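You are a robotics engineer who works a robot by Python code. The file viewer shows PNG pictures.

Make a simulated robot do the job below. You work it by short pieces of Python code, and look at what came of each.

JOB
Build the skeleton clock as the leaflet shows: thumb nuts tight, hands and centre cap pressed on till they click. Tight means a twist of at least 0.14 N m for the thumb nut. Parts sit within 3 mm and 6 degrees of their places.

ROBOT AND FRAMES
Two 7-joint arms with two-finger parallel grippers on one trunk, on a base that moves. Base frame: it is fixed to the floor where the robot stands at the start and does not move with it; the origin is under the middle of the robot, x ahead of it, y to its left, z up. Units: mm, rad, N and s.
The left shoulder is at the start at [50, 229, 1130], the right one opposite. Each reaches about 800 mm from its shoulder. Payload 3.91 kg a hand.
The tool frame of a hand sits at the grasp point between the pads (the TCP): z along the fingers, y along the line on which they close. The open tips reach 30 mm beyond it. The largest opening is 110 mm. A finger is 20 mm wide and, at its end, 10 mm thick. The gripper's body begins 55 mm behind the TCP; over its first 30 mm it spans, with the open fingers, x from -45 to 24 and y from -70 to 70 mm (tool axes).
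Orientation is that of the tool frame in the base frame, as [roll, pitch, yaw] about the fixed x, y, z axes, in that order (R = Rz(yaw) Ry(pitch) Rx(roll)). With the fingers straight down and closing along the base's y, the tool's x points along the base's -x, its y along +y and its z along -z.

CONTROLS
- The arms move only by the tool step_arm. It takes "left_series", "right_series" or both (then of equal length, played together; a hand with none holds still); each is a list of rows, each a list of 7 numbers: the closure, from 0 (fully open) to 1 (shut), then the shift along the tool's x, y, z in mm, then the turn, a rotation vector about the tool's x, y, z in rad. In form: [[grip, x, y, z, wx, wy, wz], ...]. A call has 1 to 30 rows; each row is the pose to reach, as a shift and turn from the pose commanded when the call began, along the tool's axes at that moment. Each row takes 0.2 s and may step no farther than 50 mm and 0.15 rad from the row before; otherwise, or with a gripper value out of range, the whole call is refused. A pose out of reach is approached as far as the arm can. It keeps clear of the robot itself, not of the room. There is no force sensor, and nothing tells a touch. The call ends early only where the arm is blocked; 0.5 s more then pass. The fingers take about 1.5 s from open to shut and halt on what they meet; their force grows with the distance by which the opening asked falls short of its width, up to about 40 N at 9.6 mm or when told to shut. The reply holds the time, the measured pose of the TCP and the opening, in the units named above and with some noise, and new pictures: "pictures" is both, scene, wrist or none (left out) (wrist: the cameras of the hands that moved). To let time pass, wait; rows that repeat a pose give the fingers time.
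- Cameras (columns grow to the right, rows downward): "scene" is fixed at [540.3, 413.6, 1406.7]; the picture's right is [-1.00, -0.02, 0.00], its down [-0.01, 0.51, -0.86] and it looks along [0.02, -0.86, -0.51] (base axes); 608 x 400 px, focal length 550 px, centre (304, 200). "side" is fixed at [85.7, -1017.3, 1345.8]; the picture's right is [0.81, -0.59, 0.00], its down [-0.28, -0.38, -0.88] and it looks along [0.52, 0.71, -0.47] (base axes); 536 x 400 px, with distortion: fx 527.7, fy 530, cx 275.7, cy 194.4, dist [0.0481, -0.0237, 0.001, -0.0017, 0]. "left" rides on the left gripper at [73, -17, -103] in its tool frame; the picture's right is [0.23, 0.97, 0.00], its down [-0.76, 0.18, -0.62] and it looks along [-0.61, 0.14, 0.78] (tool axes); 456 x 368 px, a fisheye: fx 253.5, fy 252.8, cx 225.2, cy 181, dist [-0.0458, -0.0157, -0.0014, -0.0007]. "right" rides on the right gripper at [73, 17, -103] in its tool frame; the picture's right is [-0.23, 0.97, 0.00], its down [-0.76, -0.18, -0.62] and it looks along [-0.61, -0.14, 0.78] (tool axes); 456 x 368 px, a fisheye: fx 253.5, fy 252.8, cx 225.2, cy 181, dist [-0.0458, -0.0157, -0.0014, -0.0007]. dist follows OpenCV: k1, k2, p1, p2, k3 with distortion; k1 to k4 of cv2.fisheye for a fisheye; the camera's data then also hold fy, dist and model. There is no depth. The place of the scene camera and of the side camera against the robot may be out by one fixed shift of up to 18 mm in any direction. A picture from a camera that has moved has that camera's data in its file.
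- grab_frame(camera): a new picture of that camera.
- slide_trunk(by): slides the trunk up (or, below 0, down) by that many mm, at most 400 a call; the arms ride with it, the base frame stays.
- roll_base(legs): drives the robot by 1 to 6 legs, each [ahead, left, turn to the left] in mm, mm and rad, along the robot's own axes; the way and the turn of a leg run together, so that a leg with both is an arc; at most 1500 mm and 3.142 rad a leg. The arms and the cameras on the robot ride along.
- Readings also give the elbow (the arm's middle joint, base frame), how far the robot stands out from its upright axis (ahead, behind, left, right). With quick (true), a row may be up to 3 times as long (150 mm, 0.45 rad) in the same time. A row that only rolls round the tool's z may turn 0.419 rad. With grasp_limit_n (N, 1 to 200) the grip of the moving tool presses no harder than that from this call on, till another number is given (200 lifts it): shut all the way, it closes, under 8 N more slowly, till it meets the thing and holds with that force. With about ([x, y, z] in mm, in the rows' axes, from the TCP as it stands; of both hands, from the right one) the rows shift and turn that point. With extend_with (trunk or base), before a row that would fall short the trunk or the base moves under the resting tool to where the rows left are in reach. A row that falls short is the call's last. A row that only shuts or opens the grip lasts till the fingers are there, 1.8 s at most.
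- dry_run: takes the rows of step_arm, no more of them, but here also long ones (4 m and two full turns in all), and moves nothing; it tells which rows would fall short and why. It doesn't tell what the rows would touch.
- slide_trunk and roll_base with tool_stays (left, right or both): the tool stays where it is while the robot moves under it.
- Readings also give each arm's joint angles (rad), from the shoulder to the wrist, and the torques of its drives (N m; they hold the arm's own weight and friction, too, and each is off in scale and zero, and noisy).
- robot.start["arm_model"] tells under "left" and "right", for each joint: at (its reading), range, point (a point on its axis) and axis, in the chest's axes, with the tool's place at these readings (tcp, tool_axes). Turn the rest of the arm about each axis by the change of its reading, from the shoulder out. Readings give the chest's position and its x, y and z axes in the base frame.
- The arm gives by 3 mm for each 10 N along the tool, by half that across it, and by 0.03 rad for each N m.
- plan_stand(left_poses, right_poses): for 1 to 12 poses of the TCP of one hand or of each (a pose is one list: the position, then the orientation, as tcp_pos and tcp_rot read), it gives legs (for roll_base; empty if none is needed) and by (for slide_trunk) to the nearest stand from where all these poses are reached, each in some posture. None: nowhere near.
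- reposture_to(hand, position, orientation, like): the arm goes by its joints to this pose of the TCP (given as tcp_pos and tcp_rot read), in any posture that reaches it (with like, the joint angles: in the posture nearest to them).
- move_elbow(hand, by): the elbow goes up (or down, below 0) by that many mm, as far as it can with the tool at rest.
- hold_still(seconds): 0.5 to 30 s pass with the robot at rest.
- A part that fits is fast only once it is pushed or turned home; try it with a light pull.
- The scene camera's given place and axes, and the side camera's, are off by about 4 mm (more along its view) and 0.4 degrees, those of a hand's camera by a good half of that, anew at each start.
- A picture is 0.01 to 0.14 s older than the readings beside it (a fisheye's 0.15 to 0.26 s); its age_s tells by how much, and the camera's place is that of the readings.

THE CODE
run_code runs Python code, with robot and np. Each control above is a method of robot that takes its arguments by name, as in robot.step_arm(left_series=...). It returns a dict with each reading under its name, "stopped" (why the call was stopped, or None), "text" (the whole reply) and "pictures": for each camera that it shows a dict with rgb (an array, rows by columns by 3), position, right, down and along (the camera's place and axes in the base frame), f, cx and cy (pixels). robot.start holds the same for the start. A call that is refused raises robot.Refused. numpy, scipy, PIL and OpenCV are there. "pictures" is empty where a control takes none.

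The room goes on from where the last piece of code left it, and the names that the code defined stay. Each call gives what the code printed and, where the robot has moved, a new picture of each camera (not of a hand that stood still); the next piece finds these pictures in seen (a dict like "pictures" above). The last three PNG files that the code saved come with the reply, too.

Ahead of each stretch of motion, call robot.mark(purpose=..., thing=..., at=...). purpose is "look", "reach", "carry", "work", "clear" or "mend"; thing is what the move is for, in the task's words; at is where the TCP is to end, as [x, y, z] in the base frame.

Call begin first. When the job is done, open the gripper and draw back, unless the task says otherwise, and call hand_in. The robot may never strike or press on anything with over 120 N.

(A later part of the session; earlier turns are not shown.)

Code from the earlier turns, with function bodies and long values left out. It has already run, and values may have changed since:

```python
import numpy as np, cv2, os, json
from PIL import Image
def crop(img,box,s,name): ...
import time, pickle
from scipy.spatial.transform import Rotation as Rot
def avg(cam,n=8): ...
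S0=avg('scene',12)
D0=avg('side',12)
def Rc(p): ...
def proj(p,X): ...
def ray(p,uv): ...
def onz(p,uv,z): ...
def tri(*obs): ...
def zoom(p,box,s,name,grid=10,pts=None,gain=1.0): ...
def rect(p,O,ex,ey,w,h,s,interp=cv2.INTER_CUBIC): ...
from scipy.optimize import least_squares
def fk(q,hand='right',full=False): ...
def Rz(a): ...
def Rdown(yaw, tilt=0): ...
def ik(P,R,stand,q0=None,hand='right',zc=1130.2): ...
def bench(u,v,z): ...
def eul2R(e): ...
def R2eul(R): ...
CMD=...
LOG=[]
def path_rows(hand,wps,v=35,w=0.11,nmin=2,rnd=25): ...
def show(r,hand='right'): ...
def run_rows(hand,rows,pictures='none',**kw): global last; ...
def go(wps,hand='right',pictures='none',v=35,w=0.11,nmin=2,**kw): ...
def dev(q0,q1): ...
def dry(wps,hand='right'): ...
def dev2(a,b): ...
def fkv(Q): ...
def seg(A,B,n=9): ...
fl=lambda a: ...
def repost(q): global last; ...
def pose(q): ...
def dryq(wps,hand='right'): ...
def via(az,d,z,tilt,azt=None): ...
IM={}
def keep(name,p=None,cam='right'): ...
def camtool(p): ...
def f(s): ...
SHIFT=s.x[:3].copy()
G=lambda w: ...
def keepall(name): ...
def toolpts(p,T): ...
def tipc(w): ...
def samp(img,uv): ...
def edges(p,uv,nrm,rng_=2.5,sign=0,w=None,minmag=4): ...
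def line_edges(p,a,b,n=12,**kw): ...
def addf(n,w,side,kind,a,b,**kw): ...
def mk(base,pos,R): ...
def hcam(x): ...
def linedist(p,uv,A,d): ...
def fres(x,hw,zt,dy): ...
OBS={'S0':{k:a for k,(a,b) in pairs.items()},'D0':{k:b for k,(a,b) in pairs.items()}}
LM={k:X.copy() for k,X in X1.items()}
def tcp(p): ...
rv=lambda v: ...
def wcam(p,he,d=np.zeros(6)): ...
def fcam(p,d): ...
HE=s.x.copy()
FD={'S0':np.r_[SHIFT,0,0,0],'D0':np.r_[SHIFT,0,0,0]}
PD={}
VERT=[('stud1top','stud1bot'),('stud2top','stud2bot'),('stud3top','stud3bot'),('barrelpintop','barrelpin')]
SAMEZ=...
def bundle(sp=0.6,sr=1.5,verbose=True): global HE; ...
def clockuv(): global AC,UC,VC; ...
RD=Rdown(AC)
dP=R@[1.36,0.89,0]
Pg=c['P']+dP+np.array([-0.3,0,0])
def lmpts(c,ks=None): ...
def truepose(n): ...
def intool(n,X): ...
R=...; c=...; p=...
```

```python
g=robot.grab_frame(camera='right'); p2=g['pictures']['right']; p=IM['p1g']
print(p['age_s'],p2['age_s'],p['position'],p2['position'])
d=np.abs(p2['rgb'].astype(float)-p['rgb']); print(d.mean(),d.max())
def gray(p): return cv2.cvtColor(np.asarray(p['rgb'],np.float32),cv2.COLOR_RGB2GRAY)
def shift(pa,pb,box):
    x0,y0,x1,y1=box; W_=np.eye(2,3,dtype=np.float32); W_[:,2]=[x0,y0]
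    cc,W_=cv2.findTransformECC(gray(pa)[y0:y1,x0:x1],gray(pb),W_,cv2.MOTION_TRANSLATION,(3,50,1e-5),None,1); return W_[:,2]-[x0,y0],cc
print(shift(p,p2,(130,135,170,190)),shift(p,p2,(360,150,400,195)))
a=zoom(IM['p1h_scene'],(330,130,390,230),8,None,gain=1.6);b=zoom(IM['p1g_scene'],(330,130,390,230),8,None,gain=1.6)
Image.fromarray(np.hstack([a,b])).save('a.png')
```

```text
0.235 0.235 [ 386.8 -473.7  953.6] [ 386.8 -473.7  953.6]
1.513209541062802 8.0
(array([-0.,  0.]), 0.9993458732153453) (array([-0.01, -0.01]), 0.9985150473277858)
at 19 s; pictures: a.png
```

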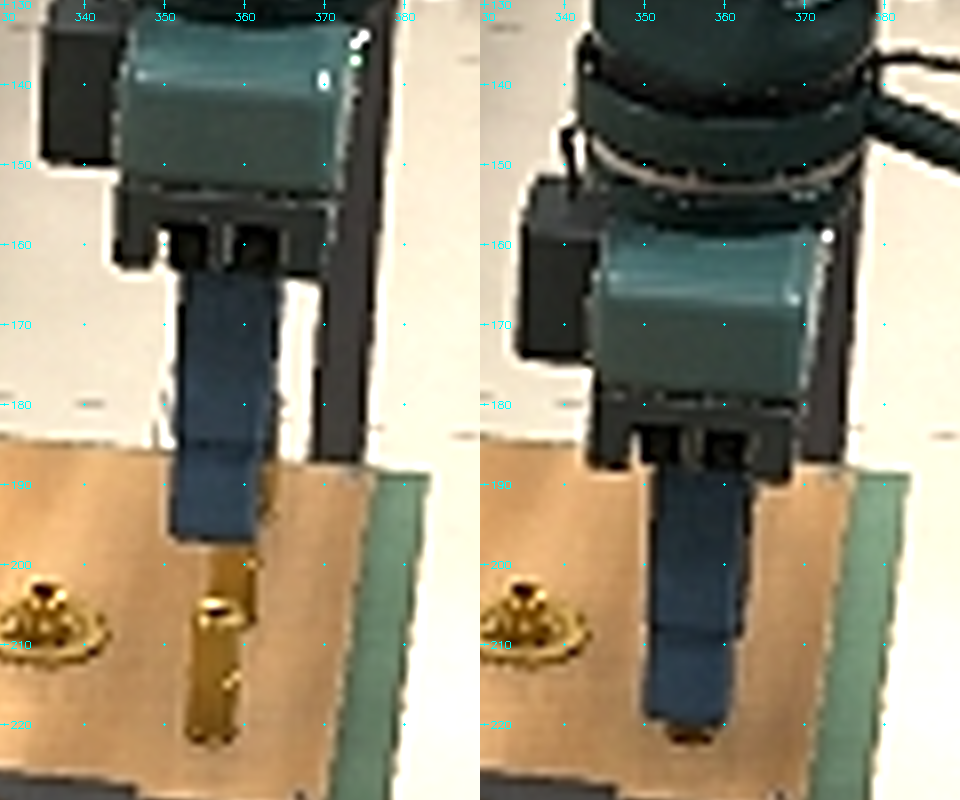

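```python
def shift2(pa,pb,box,guess):
    x0,y0,x1,y1=box; W_=np.eye(2,3,dtype=np.float32); W_[:,2]=np.array([x0,y0])+guess
    cc,W_=cv2.findTransformECC(gray(pa)[y0:y1,x0:x1],gray(pb),W_,cv2.MOTION_TRANSLATION,(3,80,1e-5),None,1); return W_[:,2]-[x0,y0],cc
cs=fcam(S0,np.r_[SHIFT,0,0,0]); cd=fcam(D0,np.r_[SHIFT,0,0,0])
for T in ([0,24,28],[0,70,-62],[0,-24,28],[0,-24,8]):
    a=toolpts(IM['p1h'],[T]);b=toolpts(IM['p1g'],[T])
    print(T,'scene',proj(cs,a),proj(cs,b)-proj(cs,a),'side',proj(cd,a),proj(cd,b)-proj(cd,a))
print(shift2(IM['p1h_scene'],IM['p1g_scene'],(346,150,369,163),(-0.5,25)))
print(shift2(IM['p1h_scene'],IM['p1g_scene'],(353,180,361,190),(-0.5,23)))
a=zoom(IM['p1h_side'],(240,170,320,310),7,None,gain=1.6);b=zoom(IM['p1g_side'],(240,170,320,310),7,None,gain=1.6)
Image.fromarray(np.hstack([a,b])).save('a.png')
```

```text
[0, 24, 28] scene [[356.04 198.65]] [[-0.7  22.54]] side [[263.04 255.9 ]] [[ 0.49 28.33]]
[0, 70, -62] scene [[356.11 166.95]] [[-1.   25.48]] side [[248.91 190.98]] [[ 1.1  30.16]]
[0, -24, 28] scene [[358.58 186.23]] [[-0.72 22.01]] side [[277.41 272.96]] [[ 0.09 29.23]]
[0, -24, 8] scene [[359.17 177.16]] [[-0.78 22.46]] side [[277.38 261.63]] [[ 0.13 29.85]]
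(array([-1.  , 25.52]), 0.8051355766343281)
(array([-2.1, 23.1]), 0.8511030881520307)
at 19 s; pictures: a.png
```

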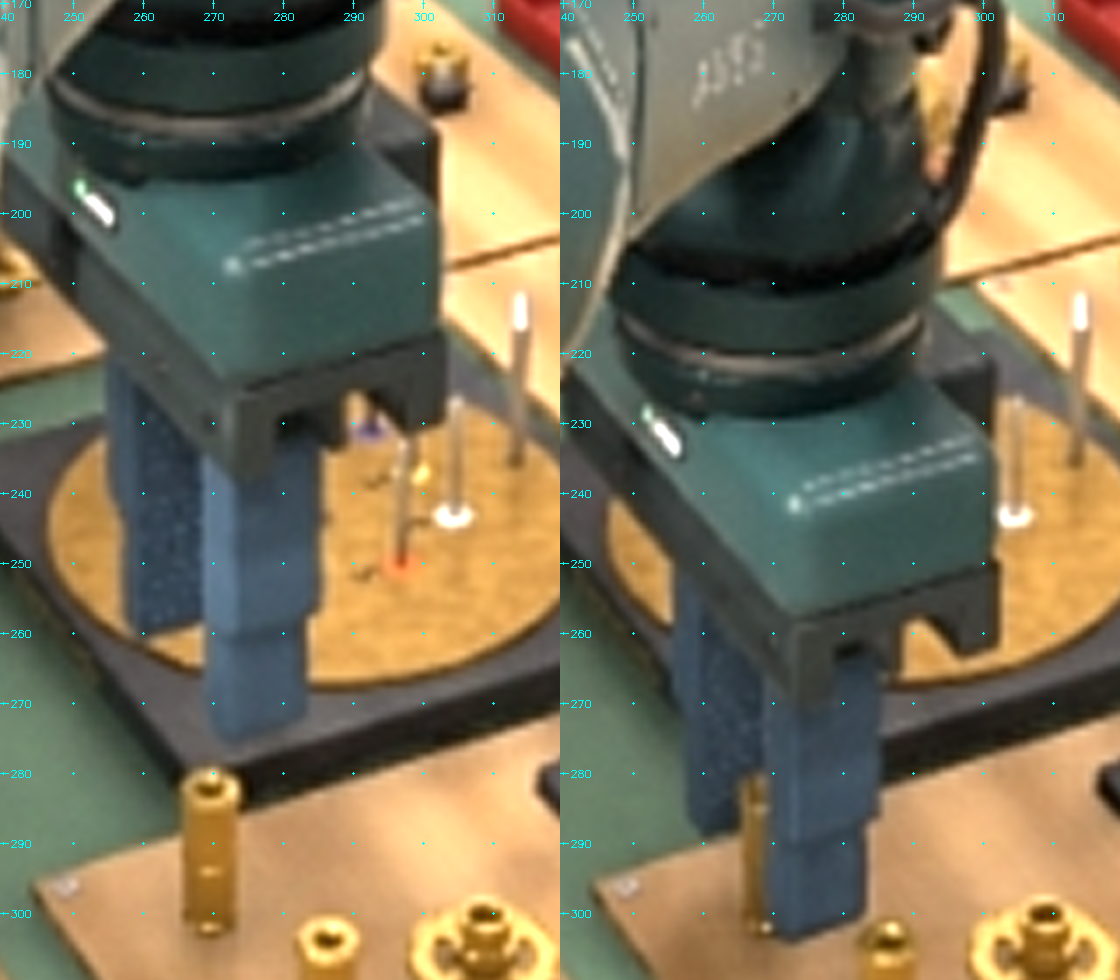

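```python
r=robot.hold_still(seconds=0.5); last=r; show(r)
```

```text
t 19.3 stopped None tcp [ 456.2 -503.5  851.1] err [ 1.42 -2.31 -0.4 ] rot err mrad [ 0.42 -1.08  3.9 ] open 29.6
   q [1.545, 1.693, -1.911, 2.332, 1.314, -1.304, 0.834] tau [4.15, 0.87, 5.02, 1.41, -0.01, 0.0, 0.01] chest [187.7, -128.7, 1131.8]
at 19 s; pictures: scene, side
```

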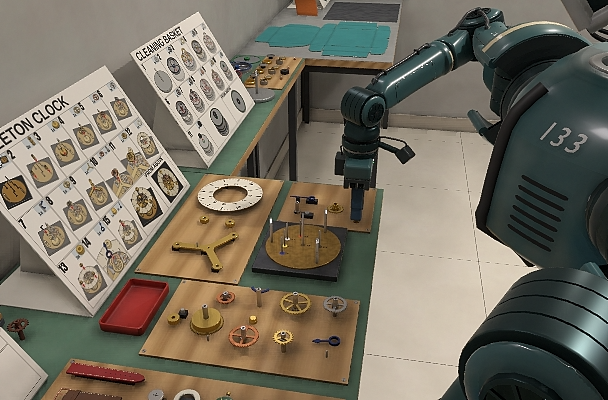

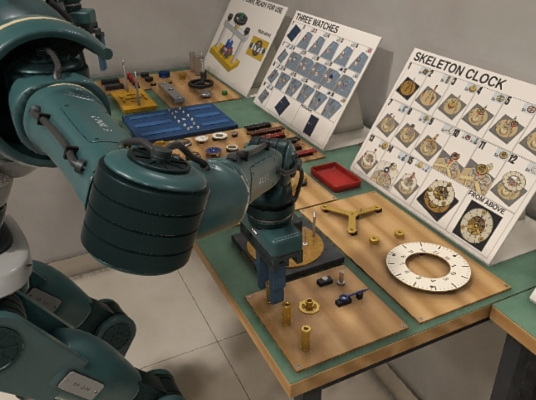

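```python
print(seen.keys())
p2=robot.grab_frame(camera='right')['pictures']['right']; p=IM['p1g']
print(p2['age_s'],p['position'],p2['position'])
print(shift(p,p2,(130,135,170,190)),shift(p,p2,(360,150,400,195)),shift(p,p2,(215,140,245,170)))
keep('p1g2',p2);
```

```text
dict_keys(['scene', 'right', 'left', 'side'])
0.245 [ 386.8 -473.7  953.6] [ 386.6 -473.6  954. ]
(array([-2.28,  4.  ]), 0.9507493605443081) (array([2.08, 2.42]), 0.9389427307217241) (array([-0.35,  3.98]), 0.927741978251779)
at 19 s; pictures: none, as the robot has not moved
```

```python
def track(pa,pb,uv,guess,h=6):
    ga,gb=gray(pa),gray(pb); u,v=int(round(uv[0])),int(round(uv[1])); x0,y0=max(u-h,0),max(v-h,0)
    W_=np.eye(2,3,dtype=np.float32); W_[:,2]=np.array([x0,y0])+np.array(guess)-uv
    cc,W_=cv2.findTransformECC(ga[y0:v+h+1,x0:u+h+1],gb,W_,cv2.MOTION_TRANSLATION,(3,80,1e-5),None,1); return np.array(uv)+W_[:,2]-[x0,y0],cc
ca=wcam(IM['p1g'],HE,PD['p1g']); cb=wcam(IM['p1g2'],HE)
OBS['p1g2']={}
for k,uv in OBS['p1g'].items():
    g=np.array(uv)+proj(cb,LM[k])[0]-proj(ca,LM[k])[0]
    try:
        q,cc=track(IM['p1g'],IM['p1g2'],np.array(uv),g); print(k,g,q,round(cc,3))
        if cc>0.95 and np.abs(q-g).max()<2: OBS['p1g2'][k]=tuple(q)
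    except Exception as e: print(k,'fail')
STALE={'pre','leaf0','p1h','p1g'}
def bundle(sp=0.3,sr=1.0,verbose=True,nfev=10):
    global HE
    hs=[n for n in OBS if n not in FD]; ks=sorted({k for o in OBS.values() for k in o}); ki={k:i for i,k in enumerate(ks)}
    x0=np.r_[HE,FD['S0'],FD['D0'],np.concatenate([PD.get(n,np.zeros(6)) for n in hs]),np.concatenate([LM[k] for k in ks])]; o=21+6*len(hs)
    pre={n:([ki[k] for k in ob],np.array(list(ob.values()),float)) for n,ob in OBS.items()}
    cache={}
    def memo(key,val,fn):
        c=cache.setdefault(key,{}); b=val.tobytes()
        if b not in c:
            if len(c)>40: c.clear()
            c[b]=fn()
        return c[b]
    def f(x,rep=False):
        L=x[o:].reshape(-1,3); out=[memo('f',x[:9],lambda:fres(x,*x[6:9])/0.5),x[:3]/2.5,x[3:6]/4,[(x[6]-10)/0.5,(x[7]-30)/2,x[8]/0.5],(x[9:12]-x[15:18])/5,x[12:15]/7,x[18:21]/7]
        for n in OBS:
            if n in FD:
                d=x[9:15] if n=='S0' else x[15:21]; cf=lambda:fcam(IM[n],d); sg=0.35; key=d
            else:
                i=21+6*hs.index(n); d=x[i:i+6]; cf=lambda:wcam(IM[n],x[:6],d); key=np.r_[x[:6],d]
                out+=[d[:3]/(4 if n in STALE else sp),d[3:]/(5 if n in STALE else sr)]; sg=0.6 if n in('start','pre','leaf0') else 0.35
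            Ln=L[pre[n][0]]; e=memo(n,np.r_[key,Ln.ravel()],lambda:proj(memo('c'+n,key,cf),Ln)-pre[n][1]); out.append(e.ravel()/sg)
            if rep: print(n,'rms',round(np.sqrt((e**2).mean()),2),'worst',list(OBS[n])[np.abs(e).max(1).argmax()],round(np.abs(e).max(),2),'d',d)
        for a,b in VERT:
            if a in ki and b in ki: out.append((L[ki[a]]-L[ki[b]])[:2]/0.05)
        for g in SAMEZ:
            z=L[[ki[k] for k in g if k in ki],2]; out.append((z-z.mean())/0.05)
        return np.concatenate(out)
    s=least_squares(f,x0,loss='soft_l1',f_scale=2.0,max_nfev=nfev); x=s.x
    HE=x[:9].copy(); FD['S0']=x[9:15].copy(); FD['D0']=x[15:21].copy()
    for i,n in enumerate(hs): PD[n]=x[21+6*i:27+6*i].copy()
    for k in ks: LM[k]=x[o+3*ki[k]:o+3*ki[k]+3].copy()
    clockuv()
    if verbose: f(x,True); print('HE',HE)
t=time.time(); bundle(); print(time.time()-t)
print(LM['pil1'],intool('p1g2',LM['pil1']),LM['cbot'])
```

```text
pil1 [229.96 159.8 ] [231.22 161.63] 0.983
pil2 [140.13 178.13] [140.94 179.74] 0.991
pil3 [ 76.07 192.56] [ 76.72 194.01] 0.975
screwC [258.51  90.55] [258.37  87.4 ] 0.464
screwC2 [ 61.08 146.73] [ 61.47 147.86] 0.841
barrelpin [379.02 175.79] [379.46 177.  ] 0.986
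barrelpintop [397.05 204.55] [397.33 205.9 ] 0.98
stud2bot [327.66 183.08] [328.28 184.3 ] 0.989
stud1bot [419.77 163.57] [420.14 164.8 ] 0.983
stud1top [447.67 201.43] [448.62 202.  ] 0.489
S0 rms 0.18 worst barrelpintop 0.76 d [  5.78  -6.42 -17.71  -5.37   1.46  -7.24]
D0 rms 0.18 worst screwB 0.61 d [  2.6   -5.86 -16.53   2.71  -0.66   0.54]
start rms 0.32 worst hourwheel 0.75 d [-0.    0.08 -0.    0.24  0.06  0.26]
pre rms 0.28 worst red 0.58 d [ 0.18  1.21 -0.85 -3.59 -3.21  2.95]
leaf0 rms 0.08 worst nut2 0.12 d [ 0.44  1.38 -0.44  1.31  0.1  -0.2 ]
p1h rms 0.19 worst stud2bot 0.45 d [ 1.33 -1.19  1.1  -1.35 -1.51  0.49]
p1g rms 0.17 worst stud1top 0.37 d [-0.52 -0.11  4.93  0.32  1.02  0.7 ]
p1g2 rms 0.15 worst barrelpintop 0.36 d [-0.01 -0.08 -0.02 -0.11  0.02  0.13]
HE [ 2.89 -0.25  0.04 -3.24 -2.11  2.42  9.43 29.02  0.43]
3.6141836643218994
[ 457.72 -501.32  838.89] [-1.13  2.48 12.19] [ 560.67 -404.25  815.2 ]
at 19 s; pictures: none, as the robot has not moved
```

```python
RD=Rdown(AC)
rows=[[G(30),-0.6,1.5,0,0,0,0],[1.0,-1.0,2.4,0,0,0,0],[1.0,-1.0,2.4,0,0,0,0],[1.0,-1.0,2.4,0,0,0,0],[1.0,-1.0,2.4,0,0,0,0]]
r=run_rows('right',rows,grasp_limit_n=15)
```

```text
t 22.0 stopped None tcp [ 456.8 -500.2  851.3] err [ 0.64 -1.21 -0.2 ] rot err mrad [ 0.42 -1.08  3.9 ] open 10.7
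   q [1.543, 1.684, -1.911, 2.332, 1.312, -1.304, 0.845] tau [4.03, 0.21, 4.83, 1.55, -0.01, -0.01, -0.01] chest [187.7, -128.7, 1131.8]
at 22 s; pictures: scene, right, side
```

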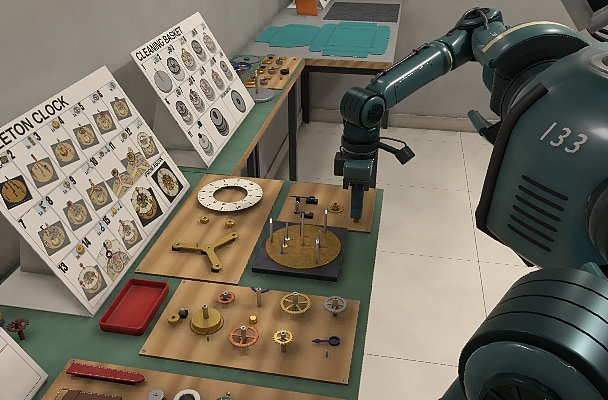

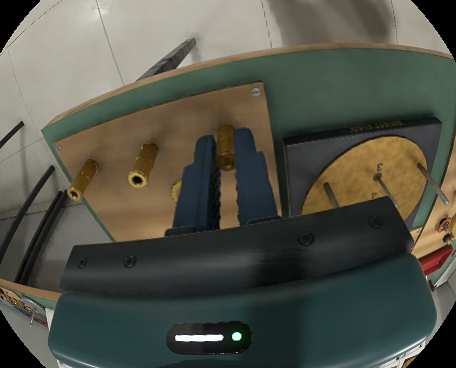

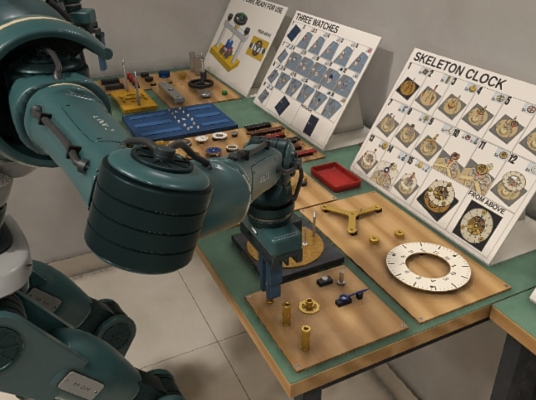

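```python
p=keepall('p1c')
def go(wps,hand='right',pictures='none',v=35,w=0.11,nmin=2,dwell=0,**kw):
    rows=path_rows(hand,wps,v,w,nmin); rows+= [rows[-1]]*dwell
    return run_rows(hand,rows,pictures,**kw)
c=CMD['right']; T=LM['stud2top']; zb=47.2
Ph=np.r_[T[:2],T[2]+6+zb]-np.array([1.0,-1.5,-0.3])
robot.mark(purpose='carry',thing='first pillar onto its stud',at=fl(np.r_[T[:2],815.2+zb]))
r=go([(c['P']+[0,0,25],RD,1.0,15),(c['P']+[5,4,65],RD,1.0,25),(Ph+[-12,-10,24],RD,1.0,25),(Ph+[0,0,14],RD,1.0,12),(Ph,RD,1.0,7)],dwell=2)
```

```text
t 24.7 stopped None tcp [ 519.2 -443.3  919.3] err [0.32 0.73 0.03] rot err mrad [ 0.42 -1.08  5.02] open 10.7
   q [1.655, 1.395, -1.754, 2.262, 1.517, -1.482, 1.03] tau [7.42, -0.09, 5.61, 0.91, 0.02, 0.01, 0.04] chest [187.1, -130.1, 1134.5]
at 25 s; pictures: scene, right, side
```

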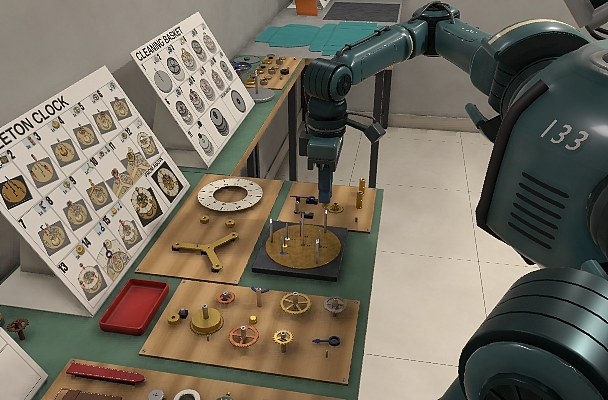

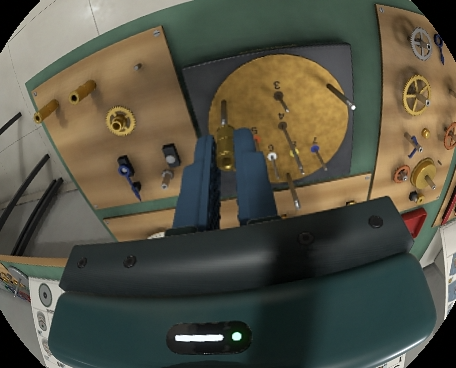

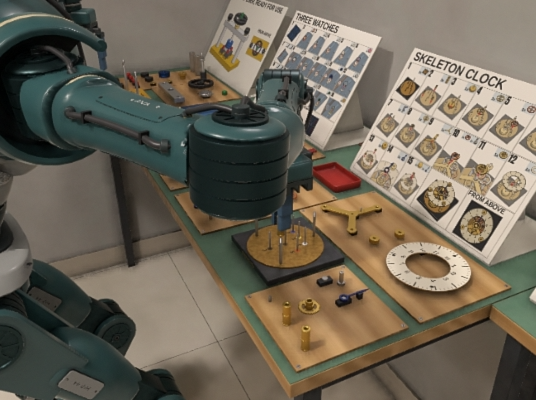

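```python
p=keepall('p1s'); c=wcam(p,HE)
zoom(p,(195,45,365,215),7.5,'a.png',pts=lmpts(c),gain=1.5)
zoom(p,(25,20,205,210),6,'b.png',pts=lmpts(c),gain=1.3)
zoom(p,(365,0,456,215),6,'c.png',pts=lmpts(c),gain=1.3)
```

```text
at 25 s; pictures: a.png, b.png, c.png
```

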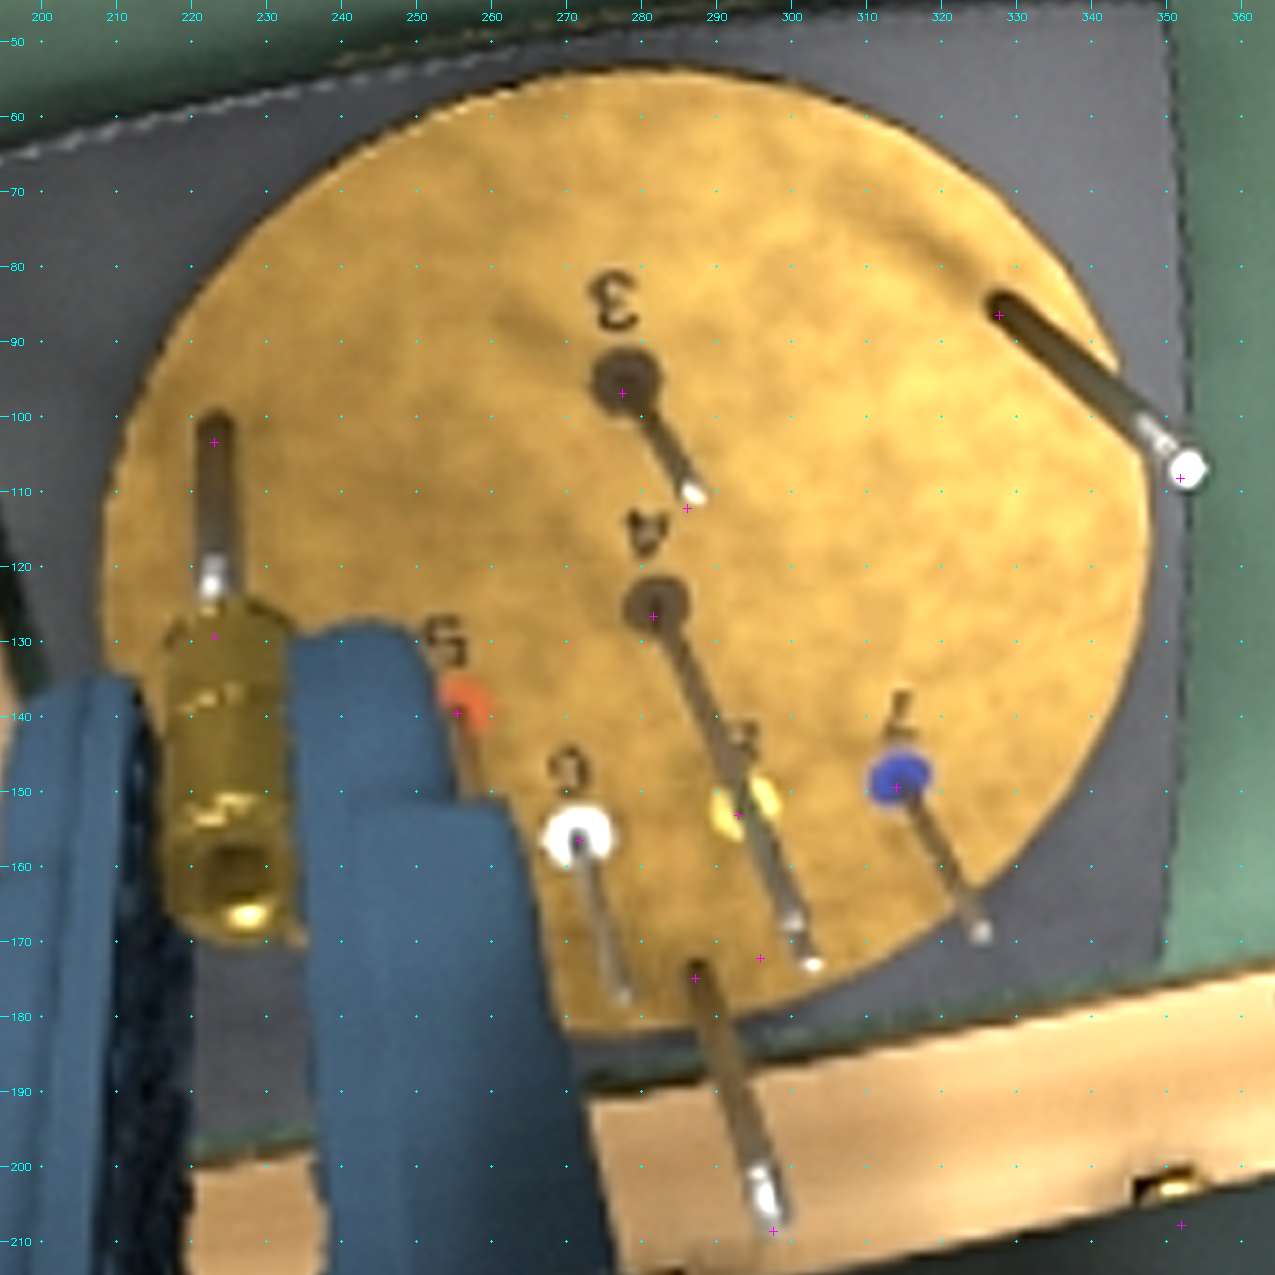

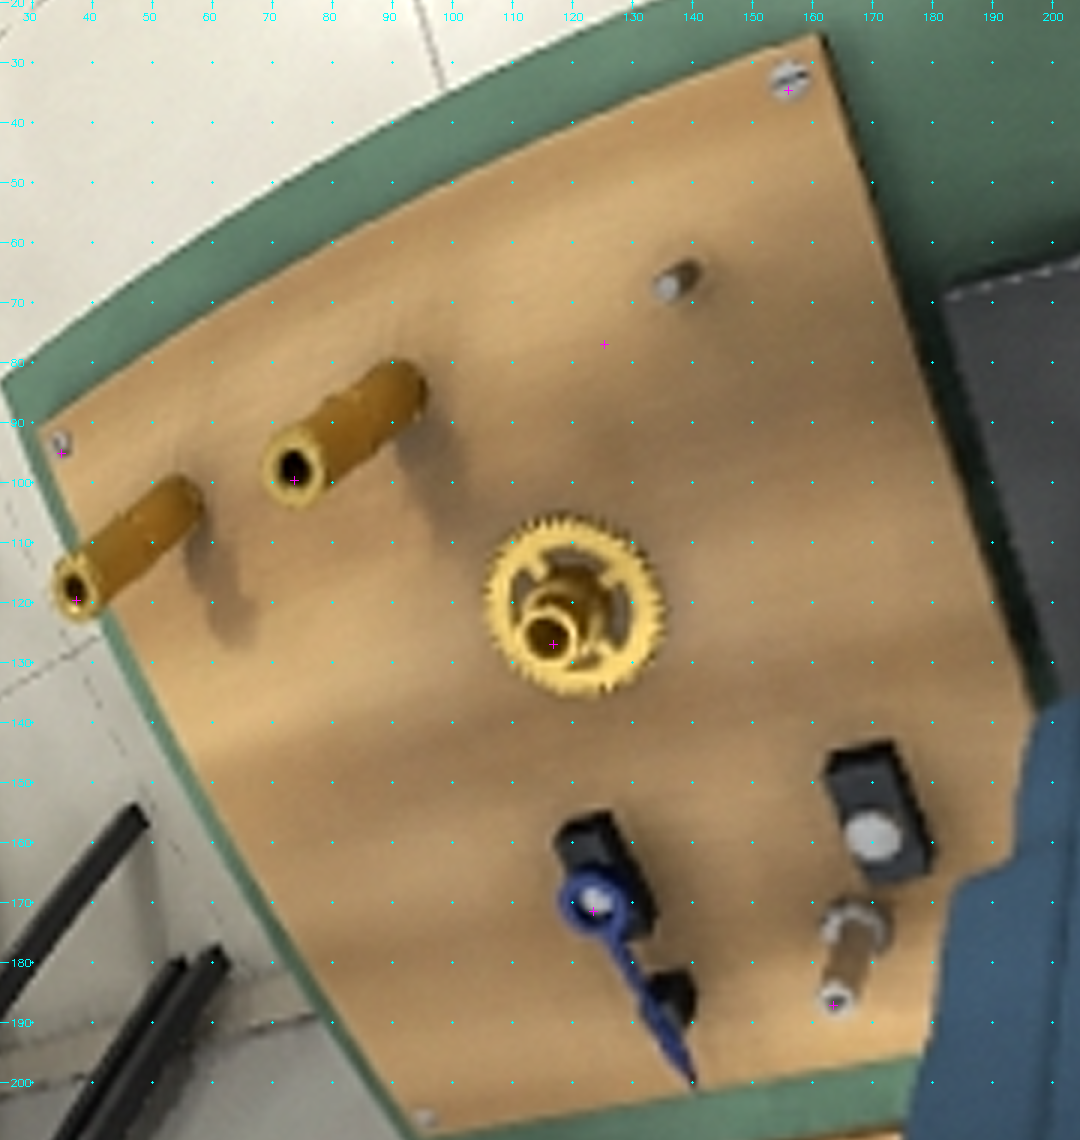

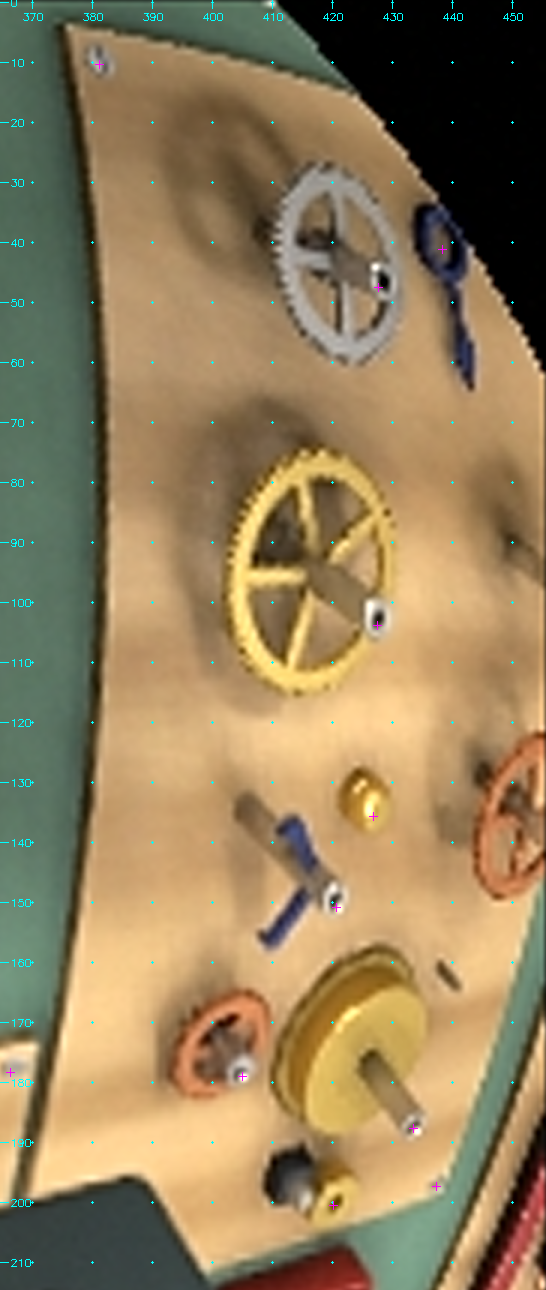

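```python
OBS['p1s']={'barrelpin':(278,95.3),'barrelpintop':(287,110.3),'cbot':(282,125),'white':(271.7,155.7),'blue':(314.4,148.3),'yellow':(294,152.3),'stud1bot':(328.3,85.3),'stud1top':(352.7,107),'stud2bot':(223.2,101.7),'stud3bot':(287.3,174),'stud3top':(297.3,206.7),'ctop':(300.4,167.5),'bluetop':(325.4,168.8),'whitetop':(277.7,177.3),'yellowtop':(302.8,173),
'pil2':(73.7,97.5),'pil3':(37.3,117.7),'screwC':(156.3,32.8),'screwC2':(35,93.3),'hourwheel':(116.2,125.7),'cannon':(164,186),'minhand':(123.8,169.7),'screwA_nearR':(381,9.5),'grey':(428.3,46),'goldbig':(427.6,102.5),'pallet':(420.3,149),'redsmall':(405,178),'barrel':(433.3,187),'screwB':(366.5,177.5),'nut3':(420.7,199.7),'hourhand':(438.3,40.5)}
OBS['p1h']['redtop']=(339,200.7)
for k in('blue','white','yellow','red'): LM[k+'top']=LM[k]+[0,0,35.5]; VERT.append((k+'top',k))
VERT.append(('ctop','cbot')); LM['ctop']=LM['cbot']+[0,0,66]
SAMEZ.append(['bluetop','whitetop','yellowtop','redtop','barrelpintop']); SAMEZ.append(['barrel','goldbig','grey','pallet','redbig','yellowesc'])
bundle()
def cl(X): d=np.array(X)-LM['cbot']; return np.array([d@UC,d@VC,d[2]])
print(np.degrees(AC),LM['cbot'])
for k in['ctop','barrelpintop','redtop','whitetop','yellowtop','bluetop','stud1top','stud2top','stud3top','pil2','goldbig','screwC']: print(k,cl(LM[k]))
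print('stud2top in tool',intool('p1s',LM['stud2top']))
def circ(C,r,n=40,a0=0,a1=2*np.pi,R=np.eye(3)):
    a=np.linspace(a0,a1,n); return np.array(C,float)+r*np.stack([np.cos(a),np.sin(a),0*a],1)@R.T
def over(p,box,s,name,curves,gain=1.3,grid=10,pts=None):
    im=zoom(p,box,s,None,grid=grid,gain=gain,pts=pts); x0,y0=box[:2]; cols=[(255,0,255),(0,255,0),(0,255,255),(255,60,60)]
    for i,uv in enumerate(curves):
        q=(np.array(uv)-[x0,y0]+0.5)*s-0.5
        for a in q: cv2.circle(im,(int(round(a[0]*8)),int(round(a[1]*8))),8,cols[i%4],-1,cv2.LINE_AA,3)
    if name: Image.fromarray(im).save(name)
    return im
hc=hcam(HE); c=wcam(p,HE,PD['p1s'])
x=intool('p1g2',LM['pil1']); Pc_,Rc_=tcp(IM['p1c']); xg=(LM['pil1']-Pc_)@Rc_; print('at grasp',xg)
cv=[proj(hc,circ([xg[0],0,xg[2]],5.7)),proj(hc,circ([xg[0],0,xg[2]+35],5.7)),proj(c,circ(LM['stud2top'],2.2,16)),proj(c,circ(LM['stud2bot'],2.2,16))]
a=over(p,(205,90,245,180),12,None,cv,gain=1.8); b=over(IM['p1c'],(205,90,245,180),12,None,cv[:2],gain=1.8)
Image.fromarray(np.hstack([a,b])).save('a.png')
```

```text
S0 rms 0.19 worst barrelpintop 0.7 d [  5.43  -6.23 -17.7   -5.4    1.26  -7.21]
D0 rms 0.2 worst screwB 0.64 d [  2.29  -5.51 -16.21   2.39  -0.57   0.37]
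start rms 0.31 worst hourwheel 0.73 d [-0.06  0.1  -0.06  0.3   0.34  0.31]
pre rms 0.28 worst stud3bot 0.56 d [ 0.06  1.48 -1.07 -3.5  -3.14  2.77]
leaf0 rms 0.09 worst leaflet_br 0.14 d [ 0.34  1.49 -0.68  1.4   0.16 -0.21]
p1h rms 0.27 worst red 0.82 d [ 0.98 -0.9   0.95 -1.23 -1.93 -0.02]
p1g rms 0.17 worst stud1top 0.35 d [-0.83  0.15  4.8   0.8   0.96  0.33]
p1g2 rms 0.18 worst barrelpintop 0.52 d [-0.27  0.14 -0.15  0.14 -0.01  0.05]
p1s rms 0.18 worst stud3top 0.67 d [ 0.8  -0.52  0.19 -0.53 -0.28  0.47]
HE [ 2.84 -0.29 -0.06 -3.12 -2.48  1.93  9.43 28.73  0.39]
-9.732377821409132 [ 560.37 -403.94  815.25]
ctop [-0.    0.   67.42]
barrelpintop [-29.98  -0.06  34.69]
redtop [  9.2  -26.74  34.7 ]
whitetop [ 31.61 -13.7   34.7 ]
yellowtop [32.06  8.84 34.7 ]
bluetop [31.79 30.7  34.7 ]
stud1top [-33.34  47.89  50.46]
stud2top [-33.17 -47.7   50.46]
stud3top [57.64 -0.07 50.46]
pil2 [ -84.93 -168.49   23.71]
goldbig [-18.5  159.84  22.81]
screwC [-108.97  -89.03  -11.72]
stud2top in tool [ 0.21 -1.56 53.78]
at grasp [-0.82 -0.77 12.34]
at 25 s; pictures: a.png
```

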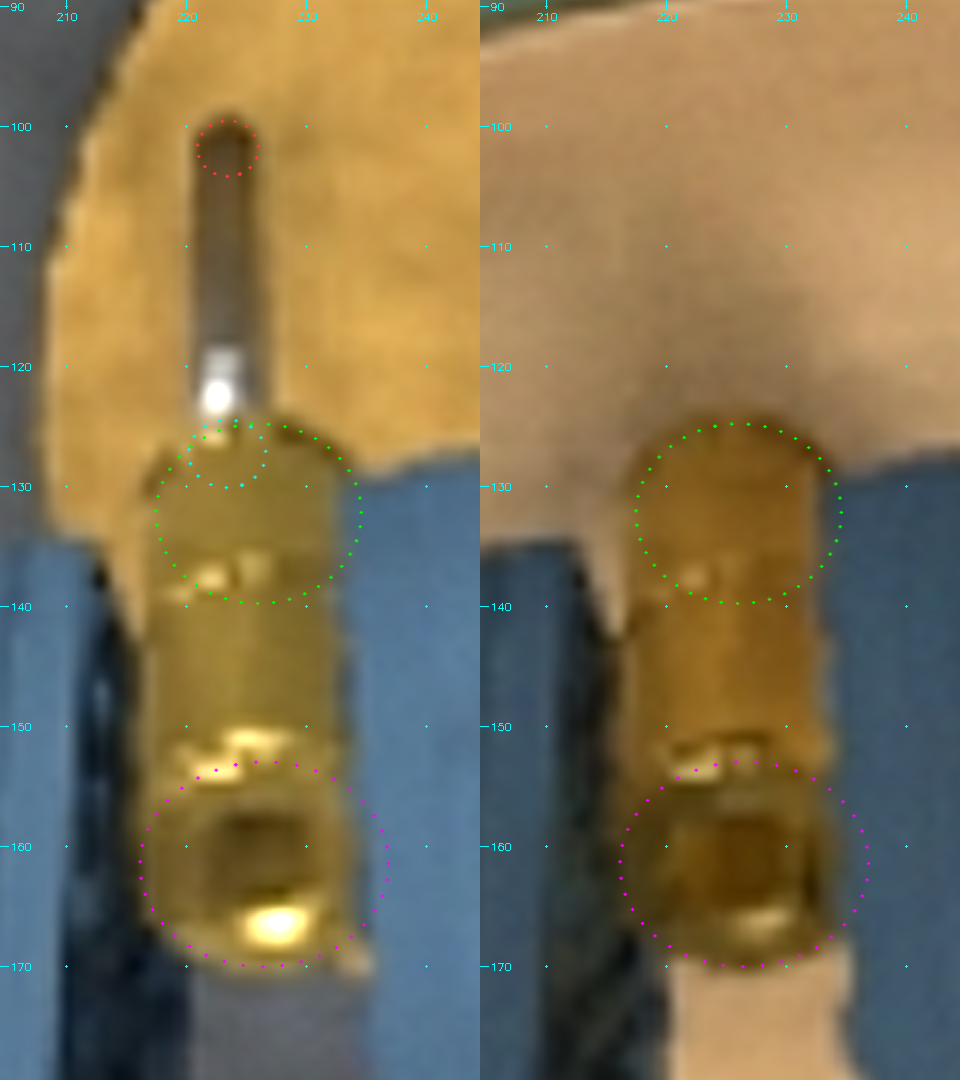

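```python
def rd(): return np.array(last['right_tcp_pos'],float)
def rR(): return eul2R(last['right_tcp_rot'])
def quiet_rows(rows,**kw):
    global last
    r=robot.step_arm(right_series=rows,pictures='none',**kw); c=CMD['right']; e=rows[-1]
    c['P']=c['P']+c['R']@np.array(e[1:4]); c['R']=c['R']@Rot.from_rotvec(e[4:7]).as_matrix(); c['g']=e[0]
    LOG.append(('right',c['P'].copy(),c['R'].copy(),c['g'],{k:v for k,v in r.items() if k!='pictures'})); last=r
    if r['stopped']: print(r['text'])
    return r
def servo(xy,zs,gain=0.8,zlim=1.5,v=6,dead=0.15,R=None,maxc=2.0,dwell=0):
    """descend through the reading heights zs, steering the reading's xy to xy"""
    c=CMD['right']; e0=rd()[2]-c['P'][2]
    for i,z in enumerate(zs):
        e=np.array(xy)-rd()[:2]; d=gain*e if np.linalg.norm(e)>dead else 0*e
        if np.linalg.norm(d)>maxc: d*=maxc/np.linalg.norm(d)
        P=np.r_[c['P'][:2]+d,z-e0]; Rt=c['R'] if R is None else R; n=max(1,int(np.ceil(abs(P[2]-c['P'][2])/v)))
        dp=c['R'].T@(P-c['P']); dr=Rot.from_matrix(c['R'].T@Rt).as_rotvec()
        rows=[[c['g']]+fl(dp*(k+1)/n)+fl(dr*(k+1)/n) for k in range(n)]
        if i==len(zs)-1: rows+=[rows[-1]]*dwell
        r=quiet_rows(rows); ez=rd()[2]-z
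        print('z %.1f'%z,'off',rd()[:2]-xy,'dz %.1f'%ez,'cmd-rd',c['P'][:2]-rd()[:2],'rot',np.round(1000*Rot.from_matrix(rR()@c['R'].T).as_rotvec(),1),'op',r['right_opening'],'tau',r['right_joint torques'])
        if r['stopped'] or ez>zlim: print('BLOCKED'); return False
    return True
xy=(rd()+rR()@[0.9,-1.1,0])[:2]; z0=rd()[2]-(53.8-47.3); print(xy,z0)
servo(xy,[z0+4,z0+2.5,z0+1.2])
```

```text
[ 518.13 -444.24] 912.8
z 916.8 off [-0.23 -0.56] dz -1.2 cmd-rd [0.13 0.01] rot [ 0.3 -2.1  5. ] op 10.7 tau [6.97, -0.91, 5.93, 0.83, -0.07, 0.04, 0.04]
z 915.3 off [1.07 0.14] dz 0.3 cmd-rd [-0.98 -0.24] rot [ 0.4 -1.1  5. ] op 10.7 tau [6.72, -0.77, 5.52, 0.59, -0.03, 0.11, 0.0]
z 914.0 off [-0.33 -0.76] dz -0.8 cmd-rd [-0.44  0.55] rot [ 0.4 -1.1  5. ] op 10.7 tau [6.75, -0.06, 5.66, 1.15, -0.04, 0.1, 0.05]
at 26 s; pictures: scene, right, side
```

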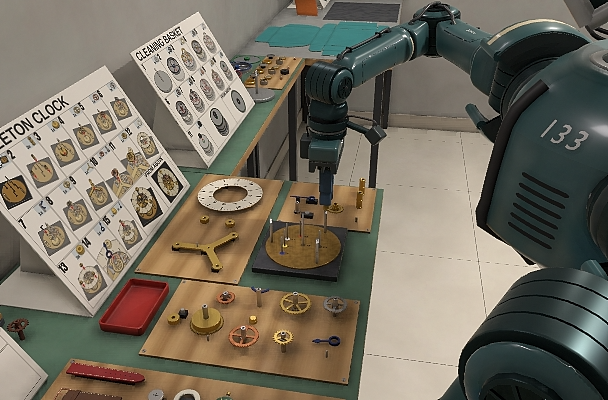

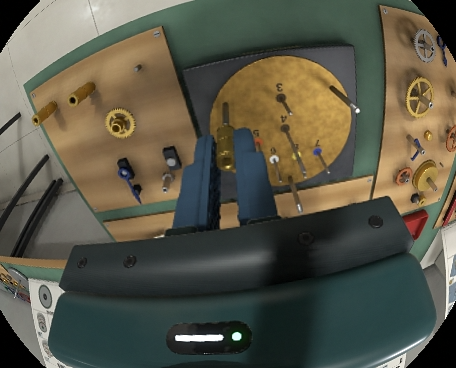

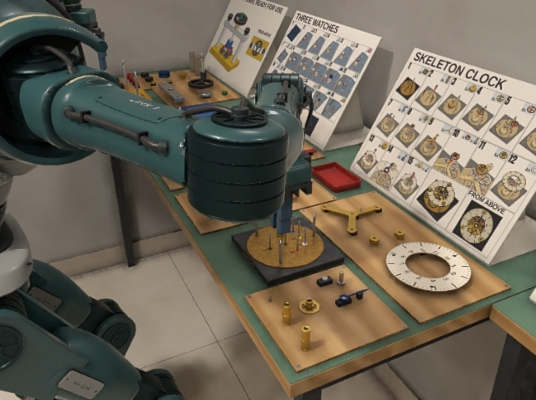

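```python
p=keepall('p1t')
def pnp(n,sp=3,sr=2,ks=None):
    ks=ks or list(OBS[n]); L=np.array([LM[k] for k in ks]); uv=np.array([OBS[n][k] for k in ks])
    s=least_squares(lambda d:np.r_[((proj(wcam(IM[n],HE,d),L)-uv)/0.3).ravel(),d[:3]/sp,d[3:]/sr],np.zeros(6),loss='soft_l1',f_scale=1.5)
    PD[n]=s.x; e=proj(wcam(IM[n],HE,s.x),L)-uv
    print(n,len(ks),'rms',round(np.sqrt((e**2).mean()),2),'d',s.x,'sd',np.sqrt(np.diag(np.linalg.inv(s.jac.T@s.jac)))[:3]); return s.x
def autotrack(n,ref,ks=None,thr=0.93):
    ca=wcam(IM[ref],HE,PD[ref]); cb=wcam(IM[n],HE,PD[ref]); o={}
    for k in ks or OBS[ref]:
        uv=np.array(OBS[ref][k]); g=uv+proj(cb,LM[k])[0]-proj(ca,LM[k])[0]
        try:
            q,cc=track(IM[ref],IM[n],uv,g,5)
            if cc>thr and np.abs(q-g).max()<3: o[k]=tuple(q)
        except Exception: pass
    OBS[n]=o
autotrack('p1t','p1s'); pnp('p1s'); pnp('p1t')
print(intool('p1s',LM['stud2top']),intool('p1t',LM['stud2top']))
print('reading moved',tcp(IM['p1t'])[0]-tcp(IM['p1s'])[0],'true',truepose('p1t')[0]-truepose('p1s')[0],'given cam',IM['p1t']['position']-IM['p1s']['position'],'cmd',IM['p1t']['cmd']['P']-IM['p1s']['cmd']['P'])
for l in LOG[-5:]:
    r=l[4]; q=np.array(r['right_joint angles']); Pf=np.array(r['chest position'])+np.array(r['chest axes']).T@fk(q)[0]
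    print(r['clock'],l[1],r['right_tcp_pos'],'fk',Pf,r['right_joint angles'],r['chest position'],r['right_tcp_rot'])
```

```text
p1s 31 rms 0.18 d [ 0.9  -0.58  0.18 -0.22  0.26  0.74] sd [0.15 0.13 0.13]
p1t 17 rms 0.17 d [ 1.41  0.11  1.58 -0.88 -0.33  0.54] sd [0.18 0.21 0.19]
[ 0.28 -1.53 53.77] [-0.41 -0.36 49.07]
reading moved [-1.4 -1.7 -6.1] true [-0.89 -1.01 -4.7 ] given cam [-1.2  0.3 -5.1] cmd [-1.52 -0.42 -5.3 ]
22.0 [ 456.16 -498.99  851.5 ] [456.8, -500.2, 851.3] fk [ 458.   -500.85  851.97] [1.543, 1.684, -1.911, 2.332, 1.312, -1.304, 0.845] [187.7, -128.7, 1131.8] [3.141, 0.001, 2.98]
24.7 [ 518.88 -444.03  919.27] [519.2, -443.3, 919.3] fk [ 519.98 -445.14  920.06] [1.655, 1.395, -1.754, 2.262, 1.517, -1.482, 1.03] [187.1, -130.1, 1134.5] [3.141, 0.001, 2.98]
25.2 [ 518.03 -444.79  916.77] [517.9, -444.8, 915.6] fk [ 518.86 -446.35  916.77] [1.648, 1.401, -1.759, 2.264, 1.508, -1.473, 1.026] [187.1, -130.2, 1134.5] [3.141, 0.002, 2.98]
25.7 [ 518.22 -444.34  915.27] [519.2, -444.1, 915.6] fk [ 518.9  -446.21  915.68] [1.644, 1.4, -1.759, 2.264, 1.504, -1.471, 1.026] [187.1, -130.1, 1134.5] [3.141, 0.001, 2.98]
26.2 [ 517.36 -444.45  913.97] [517.8, -445.0, 913.2] fk [ 518.52 -446.25  914.61] [1.642, 1.401, -1.761, 2.265, 1.501, -1.468, 1.028] [187.1, -130.1, 1134.5] [3.141, 0.001, 2.98]
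at 26 s; pictures: none, as the robot has not moved
```

```python
def fkr(r):
    q=np.array(r['right_joint angles']); A=np.array(r['chest axes']).T; P,R=fk(q)
    return np.array(r['chest position'])+A@P, Rot.from_matrix(A@R).as_matrix()
for l in LOG:
    if l[0]=='right':
        P,R=fkr(l[4]); print(l[4]['clock'],'fk-cmd',P-l[1],'rot',1000*Rot.from_matrix(R@l[2].T).as_rotvec(),'rd-fk',l[4]['right_tcp_pos']-P)
def fe(): return fkr(last)[0]-CMD['right']['P']
def down(dz,v=5,dxy=(0,0),dwell=0,g=None,**kw):
    c=CMD['right']; e0=fe(); n=max(1,int(np.ceil(abs(dz)/v))); dp=c['R'].T@np.r_[dxy,-dz]
    rows=[[c['g'] if g is None else g]+fl(dp*(k+1)/n)+[0,0,0] for k in range(n)]; rows+=[rows[-1]]*dwell
    r=quiet_rows(rows,**kw); d=fe()-e0
    print('down %.1f'%dz,'fk',fkr(r)[0],'lag',d,'fk-cmd',fe(),'op',r['right_opening'],'tau',r['right_joint torques'],r['stopped'] or ''); return d[2]
lag=down(6,v=2.5,dxy=(rR()@[0.2,0.1,0])[:2])
if lag<1.0: lag=down(20,v=8,dwell=1)
```

```text
14.7 fk-cmd [ 2.02  1.17 -0.82] rot [4.03 0.04 5.45] rd-fk [-0.4  -0.48  0.07]
17.5 fk-cmd [1.16 0.41 1.44] rot [ 0.9  -4.76  1.95] rd-fk [ 0.07  0.48 -0.14]
18.8 fk-cmd [ 2.48 -2.1   0.34] rot [ 0.02 -2.96  4.62] rd-fk [-0.95 -0.31 -1.14]
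22.0 fk-cmd [ 1.84 -1.86  0.47] rot [-0.24 -1.58  4.48] rd-fk [-1.2   0.65 -0.67]
24.7 fk-cmd [ 1.1  -1.11  0.79] rot [ 0.9  -2.03  6.25] rd-fk [-0.78  1.84 -0.76]
25.2 fk-cmd [ 0.83 -1.56  0.  ] rot [ 1.87 -2.81  7.01] rd-fk [-0.96  1.55 -1.17]
25.7 fk-cmd [ 0.68 -1.87  0.42] rot [ 0.64 -3.13  8.4 ] rd-fk [ 0.3   2.11 -0.08]
26.2 fk-cmd [ 1.15 -1.8   0.65] rot [ 0.84 -3.35  6.67] rd-fk [-0.72  1.25 -1.41]
down 6.0 fk [ 518.83 -446.47  907.37] lag [ 0.49 -0.35 -1.24] fk-cmd [ 1.64 -2.15 -0.59] op 10.7 tau [6.73, -0.39, 5.24, 0.77, 0.07, -0.11, 0.04] 
down 20.0 fk [ 520.3  -446.83  888.55] lag [ 1.48 -0.35  1.18] fk-cmd [ 3.12 -2.51  0.59] op 10.7 tau [7.13, -0.42, 5.85, 0.87, -0.07, 0.06, -0.02]
at 28 s; pictures: scene, right, side
```

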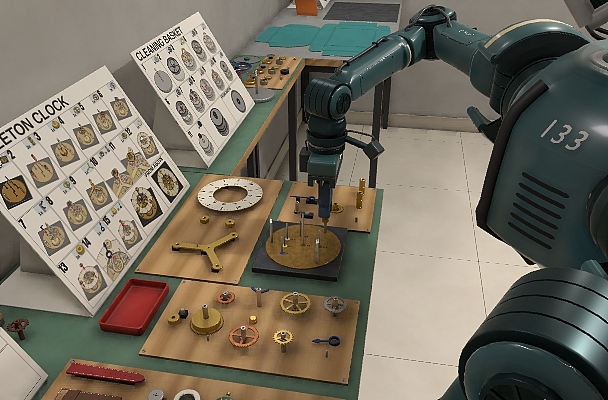

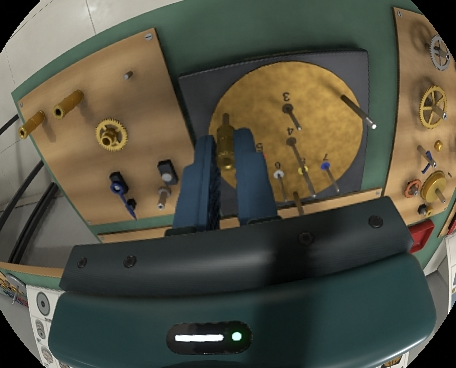

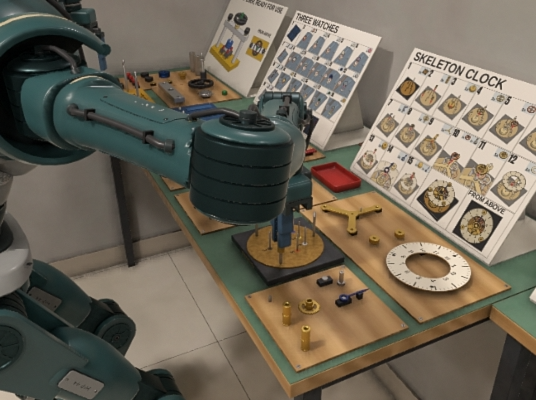

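```python
def tcp(p):
    r=p['reading']
    if p.get('usefk'): return fkr(r)
    return np.array(r['right_tcp_pos'],float),eul2R(r['right_tcp_rot'])
p=keepall('p1u'); autotrack('p1u','p1t',thr=0.9); pnp('p1u')
print(intool('p1u',LM['stud2top']),intool('p1u',LM['stud2bot']))
for n in('p1g2','p1s','p1t','p1u'):
    P,R=truepose(n); Pf,Rf=fkr(IM[n]['reading']); cm=IM[n]['cmd']
    print(n,'true-fk',P-Pf,1000*Rot.from_matrix(R@Rf.T).as_rotvec(),'true-cmd',P-cm['P'],1000*Rot.from_matrix(R@cm['R'].T).as_rotvec(),'true-rd',PD[n][:3])
c=wcam(p,HE,PD['p1u']); hc=hcam(HE)
cv=[proj(hc,circ([-0.7,-0.3,12.3],6)),proj(hc,circ([-0.7,-0.45,47.3],6)),proj(c,circ(LM['stud2top'],2.2,16)),proj(c,circ(LM['stud2bot'],2.2,16))]
a=over(p,(205,100,245,180),10,None,cv,gain=1.8); b=zoom(seen['side'],(260,215,310,295),10,None,gain=1.4)
Image.fromarray(np.hstack([a,b])).save('a.png')
```

```text
p1u 15 rms 0.25 d [-0.09 -0.78  1.91 -1.12 -1.22 -0.23] sd [0.17 0.18 0.2 ]
[-0.27 -0.1  24.29] [-0.15 -0.09 74.75]
p1g2 true-fk [-1.09 -0.75 -1.49] [-0.45  1.28 -2.01] true-cmd [ 1.16 -2.16 -0.55] [ 0.56 -1.09  3.95] true-rd [-0.27  0.14 -0.15]
p1s true-fk [ 0.12  1.26 -0.57] [-0.7   1.21 -0.5 ] true-cmd [1.22 0.15 0.22] [ 0.2  -0.82  5.76] true-rd [ 0.9  -0.58  0.18]
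p1t true-fk [0.69 1.36 0.17] [-1.31  1.93 -1.12] true-cmd [ 1.84 -0.44  0.82] [-0.46 -1.41  5.55] true-rd [1.41 0.11 1.58]
p1u true-fk [-0.99  1.65  1.45] [-1.54  1.73  0.37] true-cmd [ 2.13 -0.86  2.04] [-0.7  -2.31  4.79] true-rd [-0.09 -0.78  1.91]
at 28 s; pictures: a.png
```

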